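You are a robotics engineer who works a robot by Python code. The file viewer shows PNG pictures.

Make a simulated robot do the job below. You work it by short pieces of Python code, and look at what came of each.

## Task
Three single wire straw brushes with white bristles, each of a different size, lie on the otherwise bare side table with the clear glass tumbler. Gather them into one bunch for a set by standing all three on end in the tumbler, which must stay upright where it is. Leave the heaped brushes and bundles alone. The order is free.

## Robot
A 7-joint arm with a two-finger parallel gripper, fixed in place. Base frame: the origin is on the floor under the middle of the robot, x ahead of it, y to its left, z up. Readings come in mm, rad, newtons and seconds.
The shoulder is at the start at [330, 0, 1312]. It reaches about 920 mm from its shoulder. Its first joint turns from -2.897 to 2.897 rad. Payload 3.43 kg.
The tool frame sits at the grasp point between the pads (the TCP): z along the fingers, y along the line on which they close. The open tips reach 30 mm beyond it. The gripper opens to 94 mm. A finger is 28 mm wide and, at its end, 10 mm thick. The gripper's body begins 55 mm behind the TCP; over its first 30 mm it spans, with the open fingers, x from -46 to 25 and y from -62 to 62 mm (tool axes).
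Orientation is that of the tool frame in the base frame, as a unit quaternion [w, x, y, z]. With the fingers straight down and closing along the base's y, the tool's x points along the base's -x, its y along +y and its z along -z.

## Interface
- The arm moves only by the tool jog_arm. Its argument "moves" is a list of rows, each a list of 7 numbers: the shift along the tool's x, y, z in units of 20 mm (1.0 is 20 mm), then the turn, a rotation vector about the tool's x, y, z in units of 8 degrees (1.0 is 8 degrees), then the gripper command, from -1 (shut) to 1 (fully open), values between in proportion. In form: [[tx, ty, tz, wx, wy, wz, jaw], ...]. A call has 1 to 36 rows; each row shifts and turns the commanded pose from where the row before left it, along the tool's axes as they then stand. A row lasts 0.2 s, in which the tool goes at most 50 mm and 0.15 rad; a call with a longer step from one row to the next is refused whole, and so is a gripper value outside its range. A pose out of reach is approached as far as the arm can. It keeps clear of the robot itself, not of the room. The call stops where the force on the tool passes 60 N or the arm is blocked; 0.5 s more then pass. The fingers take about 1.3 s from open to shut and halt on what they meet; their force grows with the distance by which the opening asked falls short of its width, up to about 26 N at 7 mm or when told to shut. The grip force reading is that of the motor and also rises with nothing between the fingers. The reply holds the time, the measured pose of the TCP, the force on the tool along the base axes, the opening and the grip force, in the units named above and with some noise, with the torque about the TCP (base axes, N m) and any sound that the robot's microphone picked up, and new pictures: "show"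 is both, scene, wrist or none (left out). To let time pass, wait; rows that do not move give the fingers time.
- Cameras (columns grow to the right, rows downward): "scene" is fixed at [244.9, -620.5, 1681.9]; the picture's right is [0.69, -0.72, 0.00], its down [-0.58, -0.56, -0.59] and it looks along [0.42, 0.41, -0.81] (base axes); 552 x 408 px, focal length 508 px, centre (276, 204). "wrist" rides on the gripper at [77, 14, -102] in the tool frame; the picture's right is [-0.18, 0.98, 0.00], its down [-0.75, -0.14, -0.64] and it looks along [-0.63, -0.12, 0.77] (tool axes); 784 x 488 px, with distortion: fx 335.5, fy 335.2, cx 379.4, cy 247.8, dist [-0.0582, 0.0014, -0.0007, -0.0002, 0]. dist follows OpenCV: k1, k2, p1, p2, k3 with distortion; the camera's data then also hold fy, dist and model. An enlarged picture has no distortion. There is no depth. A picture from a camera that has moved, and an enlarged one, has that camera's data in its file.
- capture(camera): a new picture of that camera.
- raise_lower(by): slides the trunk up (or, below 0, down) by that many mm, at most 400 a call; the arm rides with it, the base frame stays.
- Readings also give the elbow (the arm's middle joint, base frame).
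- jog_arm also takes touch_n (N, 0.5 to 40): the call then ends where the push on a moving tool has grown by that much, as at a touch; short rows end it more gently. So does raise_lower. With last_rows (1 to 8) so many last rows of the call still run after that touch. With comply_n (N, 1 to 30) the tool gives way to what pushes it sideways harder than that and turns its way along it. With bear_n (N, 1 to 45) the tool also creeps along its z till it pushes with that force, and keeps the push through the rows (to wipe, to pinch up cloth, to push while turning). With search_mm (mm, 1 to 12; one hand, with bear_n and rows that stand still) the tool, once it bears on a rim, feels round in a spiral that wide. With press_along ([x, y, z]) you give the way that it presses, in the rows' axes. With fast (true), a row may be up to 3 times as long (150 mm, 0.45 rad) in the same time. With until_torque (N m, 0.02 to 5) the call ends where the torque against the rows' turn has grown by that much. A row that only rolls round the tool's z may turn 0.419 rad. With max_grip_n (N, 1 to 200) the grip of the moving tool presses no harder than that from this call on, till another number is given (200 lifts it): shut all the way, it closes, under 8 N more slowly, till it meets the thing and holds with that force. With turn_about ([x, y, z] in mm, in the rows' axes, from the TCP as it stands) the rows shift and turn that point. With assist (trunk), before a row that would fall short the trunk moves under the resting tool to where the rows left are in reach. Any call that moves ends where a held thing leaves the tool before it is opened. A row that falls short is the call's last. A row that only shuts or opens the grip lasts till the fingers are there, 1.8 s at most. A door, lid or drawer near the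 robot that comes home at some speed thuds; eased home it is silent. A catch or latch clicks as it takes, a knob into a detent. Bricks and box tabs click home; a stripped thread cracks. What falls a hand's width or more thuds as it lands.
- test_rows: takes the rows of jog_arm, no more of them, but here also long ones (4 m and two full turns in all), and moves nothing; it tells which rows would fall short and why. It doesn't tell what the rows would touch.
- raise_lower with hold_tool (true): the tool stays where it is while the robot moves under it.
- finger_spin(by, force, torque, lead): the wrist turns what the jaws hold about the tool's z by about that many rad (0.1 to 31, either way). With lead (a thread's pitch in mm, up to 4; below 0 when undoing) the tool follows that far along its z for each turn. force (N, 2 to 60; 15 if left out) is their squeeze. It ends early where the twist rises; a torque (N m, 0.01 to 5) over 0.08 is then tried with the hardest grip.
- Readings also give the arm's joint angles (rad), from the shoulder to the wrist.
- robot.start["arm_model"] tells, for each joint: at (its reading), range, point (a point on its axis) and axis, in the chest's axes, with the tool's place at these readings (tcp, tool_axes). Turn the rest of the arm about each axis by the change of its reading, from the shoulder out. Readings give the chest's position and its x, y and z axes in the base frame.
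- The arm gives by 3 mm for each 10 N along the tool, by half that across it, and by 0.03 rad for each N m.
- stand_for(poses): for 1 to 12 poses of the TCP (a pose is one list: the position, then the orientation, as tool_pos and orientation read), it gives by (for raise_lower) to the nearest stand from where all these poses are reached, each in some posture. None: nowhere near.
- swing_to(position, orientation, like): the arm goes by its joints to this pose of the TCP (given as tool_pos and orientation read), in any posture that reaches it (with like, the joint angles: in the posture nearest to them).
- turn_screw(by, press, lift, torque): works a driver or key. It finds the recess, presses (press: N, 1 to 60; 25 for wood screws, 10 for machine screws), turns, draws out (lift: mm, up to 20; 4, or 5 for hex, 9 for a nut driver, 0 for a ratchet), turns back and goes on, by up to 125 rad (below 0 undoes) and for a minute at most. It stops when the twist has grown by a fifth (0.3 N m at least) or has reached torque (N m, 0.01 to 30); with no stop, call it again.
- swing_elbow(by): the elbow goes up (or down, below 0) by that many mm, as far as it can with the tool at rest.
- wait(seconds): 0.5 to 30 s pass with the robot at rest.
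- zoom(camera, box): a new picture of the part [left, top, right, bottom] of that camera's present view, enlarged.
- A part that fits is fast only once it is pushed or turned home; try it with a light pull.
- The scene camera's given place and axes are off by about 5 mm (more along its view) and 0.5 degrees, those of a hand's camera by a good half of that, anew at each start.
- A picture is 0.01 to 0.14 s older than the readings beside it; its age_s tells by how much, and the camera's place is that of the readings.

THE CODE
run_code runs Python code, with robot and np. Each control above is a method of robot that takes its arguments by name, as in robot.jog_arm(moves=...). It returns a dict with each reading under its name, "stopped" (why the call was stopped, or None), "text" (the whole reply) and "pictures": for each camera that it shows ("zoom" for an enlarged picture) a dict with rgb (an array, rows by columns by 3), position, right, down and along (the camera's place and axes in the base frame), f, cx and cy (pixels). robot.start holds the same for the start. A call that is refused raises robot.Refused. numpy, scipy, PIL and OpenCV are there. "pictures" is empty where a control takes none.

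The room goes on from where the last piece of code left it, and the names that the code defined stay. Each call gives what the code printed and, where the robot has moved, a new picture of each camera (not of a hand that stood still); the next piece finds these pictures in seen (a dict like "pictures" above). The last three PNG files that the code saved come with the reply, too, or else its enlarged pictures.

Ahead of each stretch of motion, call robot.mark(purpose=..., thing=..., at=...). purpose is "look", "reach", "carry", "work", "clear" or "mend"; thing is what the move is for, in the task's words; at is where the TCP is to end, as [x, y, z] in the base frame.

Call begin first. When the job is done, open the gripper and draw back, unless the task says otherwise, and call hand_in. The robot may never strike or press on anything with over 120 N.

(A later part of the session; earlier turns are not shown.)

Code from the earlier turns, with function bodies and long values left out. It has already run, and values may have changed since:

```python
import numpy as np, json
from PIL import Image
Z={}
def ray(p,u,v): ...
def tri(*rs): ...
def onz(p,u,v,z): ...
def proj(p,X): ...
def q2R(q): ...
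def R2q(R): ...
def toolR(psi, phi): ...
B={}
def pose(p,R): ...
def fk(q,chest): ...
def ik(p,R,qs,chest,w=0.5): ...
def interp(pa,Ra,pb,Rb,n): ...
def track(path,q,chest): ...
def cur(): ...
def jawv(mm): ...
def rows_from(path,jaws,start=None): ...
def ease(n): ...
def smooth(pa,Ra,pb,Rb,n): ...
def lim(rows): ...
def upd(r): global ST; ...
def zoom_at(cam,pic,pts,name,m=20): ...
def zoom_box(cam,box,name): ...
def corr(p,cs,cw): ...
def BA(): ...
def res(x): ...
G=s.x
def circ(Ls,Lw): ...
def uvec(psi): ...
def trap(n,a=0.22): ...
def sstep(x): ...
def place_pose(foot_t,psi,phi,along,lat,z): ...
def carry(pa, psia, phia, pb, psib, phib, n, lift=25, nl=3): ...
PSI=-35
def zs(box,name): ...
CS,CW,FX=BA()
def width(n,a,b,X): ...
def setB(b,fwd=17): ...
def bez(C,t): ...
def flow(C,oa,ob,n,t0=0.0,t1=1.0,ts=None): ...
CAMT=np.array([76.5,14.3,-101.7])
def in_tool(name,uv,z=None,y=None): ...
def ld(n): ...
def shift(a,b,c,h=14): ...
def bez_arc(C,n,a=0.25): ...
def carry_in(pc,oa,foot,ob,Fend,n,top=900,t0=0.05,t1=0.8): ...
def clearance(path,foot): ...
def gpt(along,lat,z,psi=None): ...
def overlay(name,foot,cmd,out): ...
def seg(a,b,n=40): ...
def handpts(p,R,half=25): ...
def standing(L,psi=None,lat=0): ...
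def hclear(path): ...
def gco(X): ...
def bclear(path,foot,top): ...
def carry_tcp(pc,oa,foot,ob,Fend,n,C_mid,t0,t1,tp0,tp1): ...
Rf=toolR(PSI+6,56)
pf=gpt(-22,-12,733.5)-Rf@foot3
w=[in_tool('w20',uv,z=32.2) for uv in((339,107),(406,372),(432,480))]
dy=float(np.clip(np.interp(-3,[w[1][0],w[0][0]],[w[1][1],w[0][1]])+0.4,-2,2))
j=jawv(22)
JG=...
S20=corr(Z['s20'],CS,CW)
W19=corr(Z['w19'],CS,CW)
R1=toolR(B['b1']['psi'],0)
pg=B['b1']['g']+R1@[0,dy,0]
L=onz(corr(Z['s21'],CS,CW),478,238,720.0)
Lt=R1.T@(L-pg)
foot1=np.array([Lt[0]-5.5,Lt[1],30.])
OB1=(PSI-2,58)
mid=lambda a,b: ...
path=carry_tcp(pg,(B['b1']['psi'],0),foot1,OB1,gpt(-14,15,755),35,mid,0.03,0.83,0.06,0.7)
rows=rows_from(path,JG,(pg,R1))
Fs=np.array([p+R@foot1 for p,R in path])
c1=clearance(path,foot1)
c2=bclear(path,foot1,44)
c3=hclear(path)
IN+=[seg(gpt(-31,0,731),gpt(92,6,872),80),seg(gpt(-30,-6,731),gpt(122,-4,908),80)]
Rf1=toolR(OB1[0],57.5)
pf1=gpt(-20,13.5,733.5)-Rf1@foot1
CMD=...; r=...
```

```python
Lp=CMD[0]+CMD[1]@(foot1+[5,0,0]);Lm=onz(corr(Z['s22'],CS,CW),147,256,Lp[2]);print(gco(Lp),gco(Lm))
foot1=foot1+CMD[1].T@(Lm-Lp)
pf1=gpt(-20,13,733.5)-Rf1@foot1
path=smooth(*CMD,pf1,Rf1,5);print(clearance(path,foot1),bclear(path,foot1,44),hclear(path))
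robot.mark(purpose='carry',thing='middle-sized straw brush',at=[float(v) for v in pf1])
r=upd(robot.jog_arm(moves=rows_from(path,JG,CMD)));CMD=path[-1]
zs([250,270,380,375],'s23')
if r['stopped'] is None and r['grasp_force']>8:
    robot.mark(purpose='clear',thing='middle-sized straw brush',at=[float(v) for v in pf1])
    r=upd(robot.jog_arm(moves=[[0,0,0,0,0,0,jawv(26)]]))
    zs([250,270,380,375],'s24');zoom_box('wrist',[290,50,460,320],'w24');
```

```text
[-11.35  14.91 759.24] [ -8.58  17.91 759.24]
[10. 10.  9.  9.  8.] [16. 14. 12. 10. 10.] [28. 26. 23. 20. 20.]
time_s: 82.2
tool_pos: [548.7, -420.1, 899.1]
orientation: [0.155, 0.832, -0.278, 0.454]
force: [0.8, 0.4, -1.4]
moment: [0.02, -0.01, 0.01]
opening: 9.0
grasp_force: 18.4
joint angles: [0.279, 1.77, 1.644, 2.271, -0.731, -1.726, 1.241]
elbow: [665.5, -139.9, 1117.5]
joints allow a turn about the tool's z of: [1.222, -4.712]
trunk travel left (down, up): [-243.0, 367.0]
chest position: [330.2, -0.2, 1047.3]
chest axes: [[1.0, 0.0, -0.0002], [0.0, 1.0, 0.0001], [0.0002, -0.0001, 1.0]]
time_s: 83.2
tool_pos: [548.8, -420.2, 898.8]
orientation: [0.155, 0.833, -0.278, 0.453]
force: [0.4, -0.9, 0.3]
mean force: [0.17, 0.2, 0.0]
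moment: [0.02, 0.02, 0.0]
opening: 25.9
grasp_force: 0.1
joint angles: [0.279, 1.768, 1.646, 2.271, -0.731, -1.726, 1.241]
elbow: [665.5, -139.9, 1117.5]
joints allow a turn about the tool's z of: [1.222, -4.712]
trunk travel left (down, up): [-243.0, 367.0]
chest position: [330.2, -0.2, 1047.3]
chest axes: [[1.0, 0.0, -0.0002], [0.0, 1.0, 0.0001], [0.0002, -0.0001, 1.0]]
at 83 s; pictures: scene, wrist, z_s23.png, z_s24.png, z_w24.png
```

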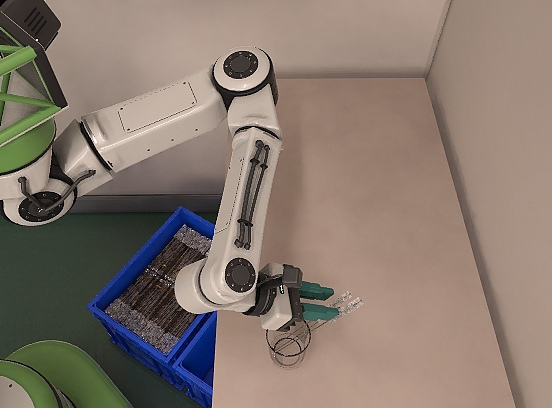

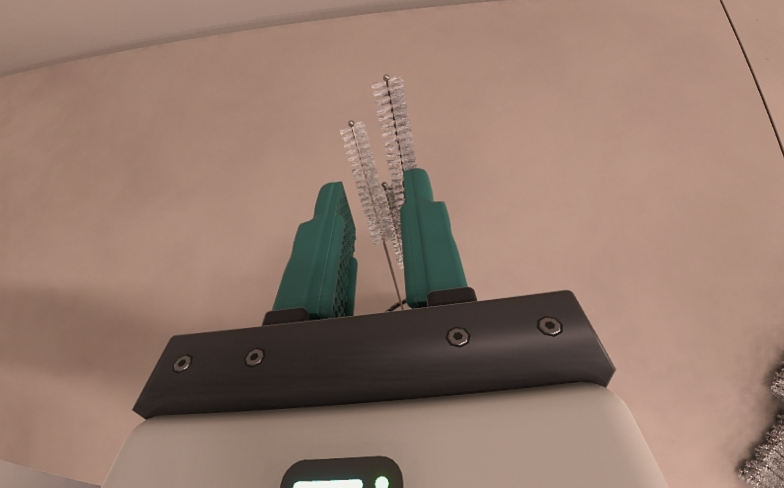

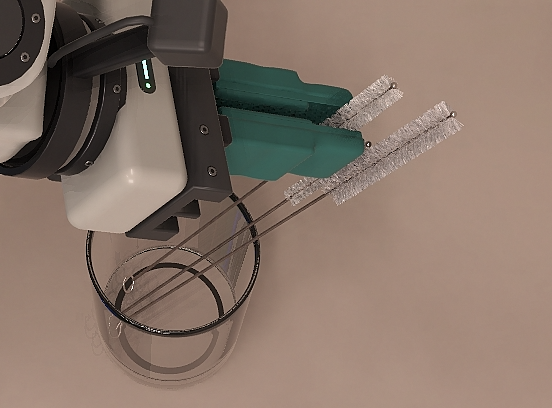

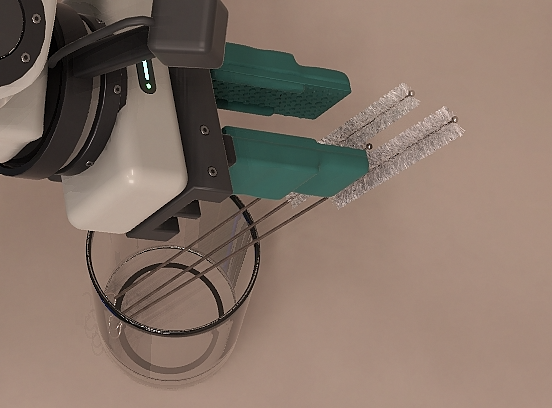

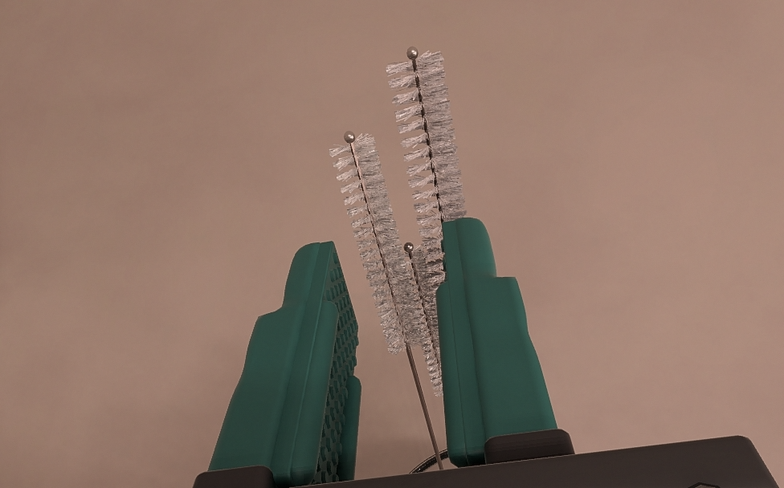

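```python
IN.append(seg(gpt(-30,6,731),gpt(110,20,895),80))
pc,Rc=CMD;pe=pc+[25,95,130]
path=flow([pc,pc-Rc[:,2]*25+[0,0,70],pe],(OB1[0],57.5),(OB1[0]+10,45),10,0.15,1)
rows=rows_from(path,[jawv(26)]*4+[1.0]*6,CMD);print(lim(rows),hclear(path))
t=robot.test_rows(moves=rows)['text'];print(t)
if 'every row' in t:
    robot.mark(purpose='clear',thing='three straw brushes in the tumbler',at=[float(v) for v in pe])
    r=upd(robot.jog_arm(moves=rows));CMD=path[-1]
    zs([255,280,385,375],'s25');zs([245,295,335,375],'s26')
    a=np.hstack([Z['glass']['rgb'],Z['s26']['rgb']]);Image.fromarray(a).save('cmp.png')
```

```text
(10, np.float64(25.8), np.float64(0.061)) [ 23.  32.  46.  64.  82.  98. 114. 129. 139. 143.]
every row is in reach
time_s: 85.7
tool_pos: [572.9, -326.1, 1028.7]
orientation: [0.089, 0.9, -0.217, 0.369]
force: [0.1, -0.2, 0.2]
moment: [-0.05, -0.02, -0.02]
opening: 93.9
grasp_force: 0.1
joint angles: [-0.03, 1.909, 1.199, 2.257, -1.297, -1.794, 1.422]
elbow: [676.0, -25.3, 1183.3]
joints allow a turn about the tool's z of: [1.571, -4.363]
trunk travel left (down, up): [-243.0, 367.0]
chest position: [330.2, -0.1, 1047.7]
chest axes: [[1.0, 0.0, -0.0002], [0.0, 1.0, 0.0], [0.0002, 0.0, 1.0]]
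at 86 s; pictures: scene, wrist, z_s25.png, z_s26.png, cmp.png
```

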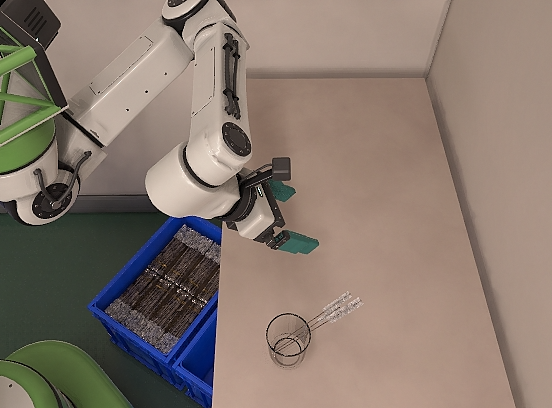

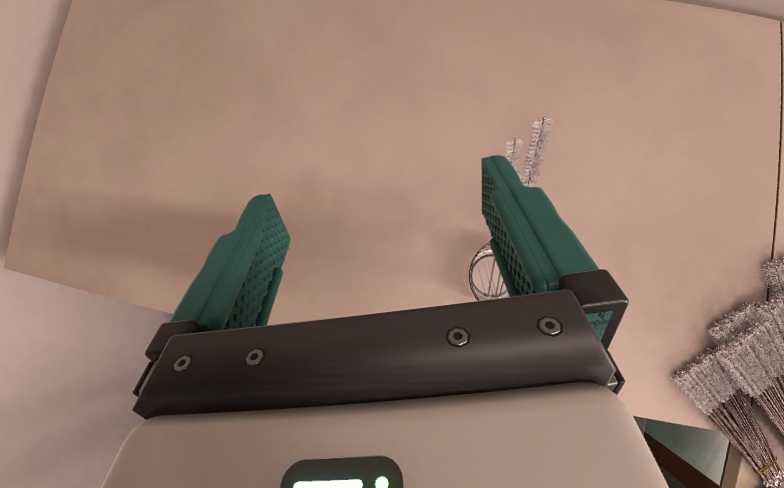

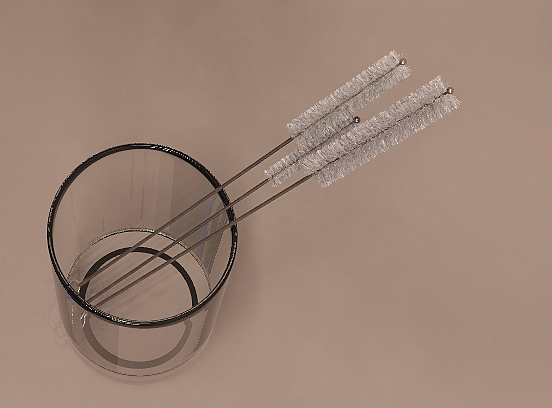

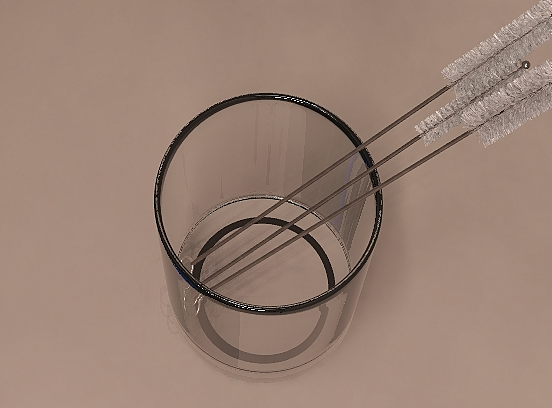

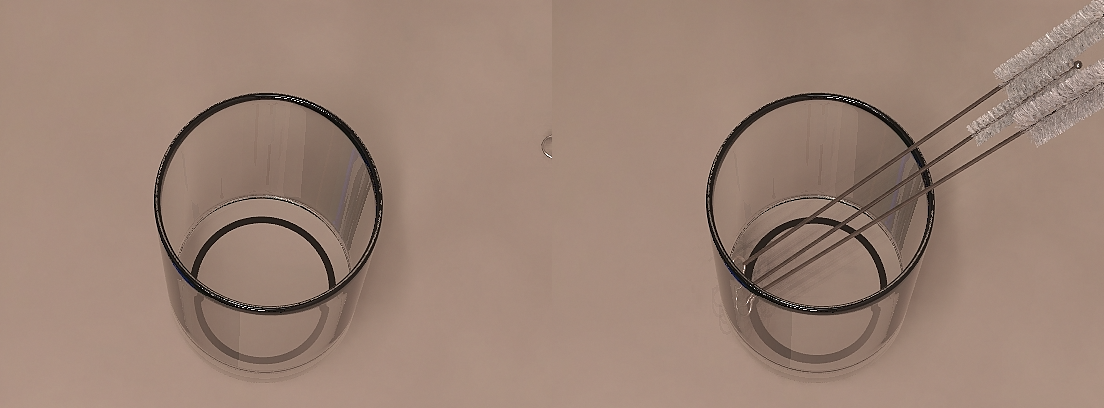

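```python
r=robot.wait(seconds=3);print(r['text'])
zs([255,280,385,375],'s27')
print([shift(Z['s25']['rgb'],Z['s27']['rgb'],c) for c in((402,62),(356,120),(449,91),(85,300))])
print('tumbler',[shift(Z['glass']['rgb'],Z['s26']['rgb'],c) for c in((187,127),(300,100),(290,310))])
```

```text
time_s: 88.7
tool_pos: [572.9, -326.3, 1028.7]
orientation: [0.089, 0.9, -0.217, 0.369]
force: [-0.4, 0.4, 0.4]
mean force: [0.08, -0.14, 0.16]
moment: [0.01, 0.0, 0.03]
opening: 93.9
grasp_force: 0.1
joint angles: [-0.03, 1.909, 1.199, 2.257, -1.297, -1.794, 1.422]
elbow: [675.8, -26.0, 1184.9]
trunk travel left (down, up): [-243.0, 367.0]
chest position: [330.2, -0.1, 1047.7]
chest axes: [[1.0, 0.0, -0.0002], [0.0, 1.0, 0.0], [0.0002, 0.0, 1.0]]
[(array([0., 0.]), 1.0), (array([0., 0.]), 1.0), (array([0., 0.]), 1.0), (array([0., 0.]), 1.0)]
tumbler [(array([0., 0.]), 0.99), (array([0., 0.]), 1.0), (array([0., 0.]), 0.99)]
at 89 s; pictures: scene, wrist, z_s27.png
```

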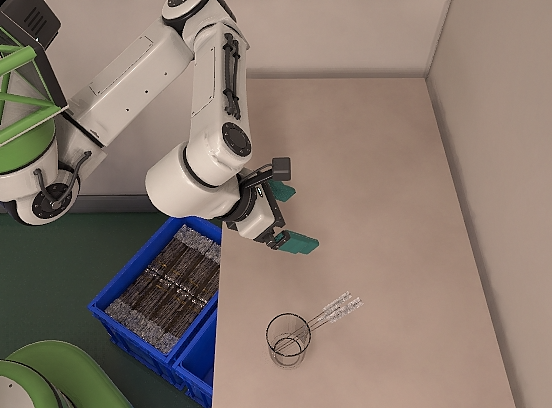

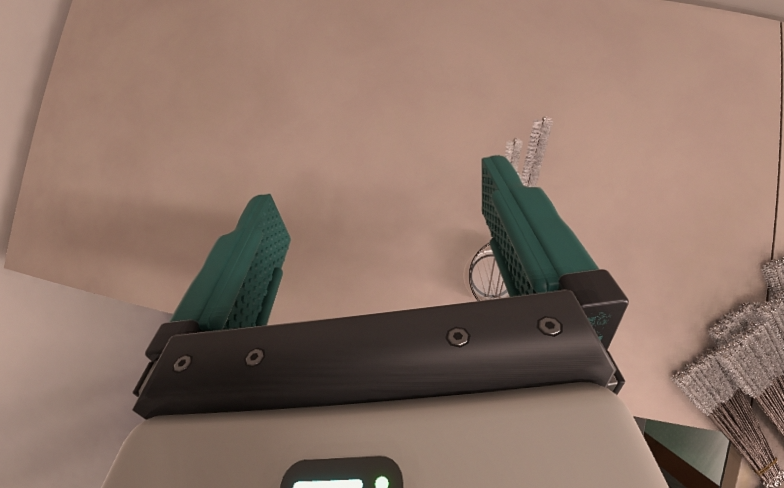

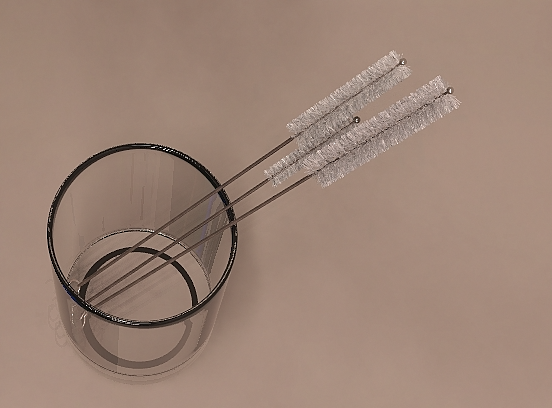

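Request:
hand_in()

```text
Handed in.
```

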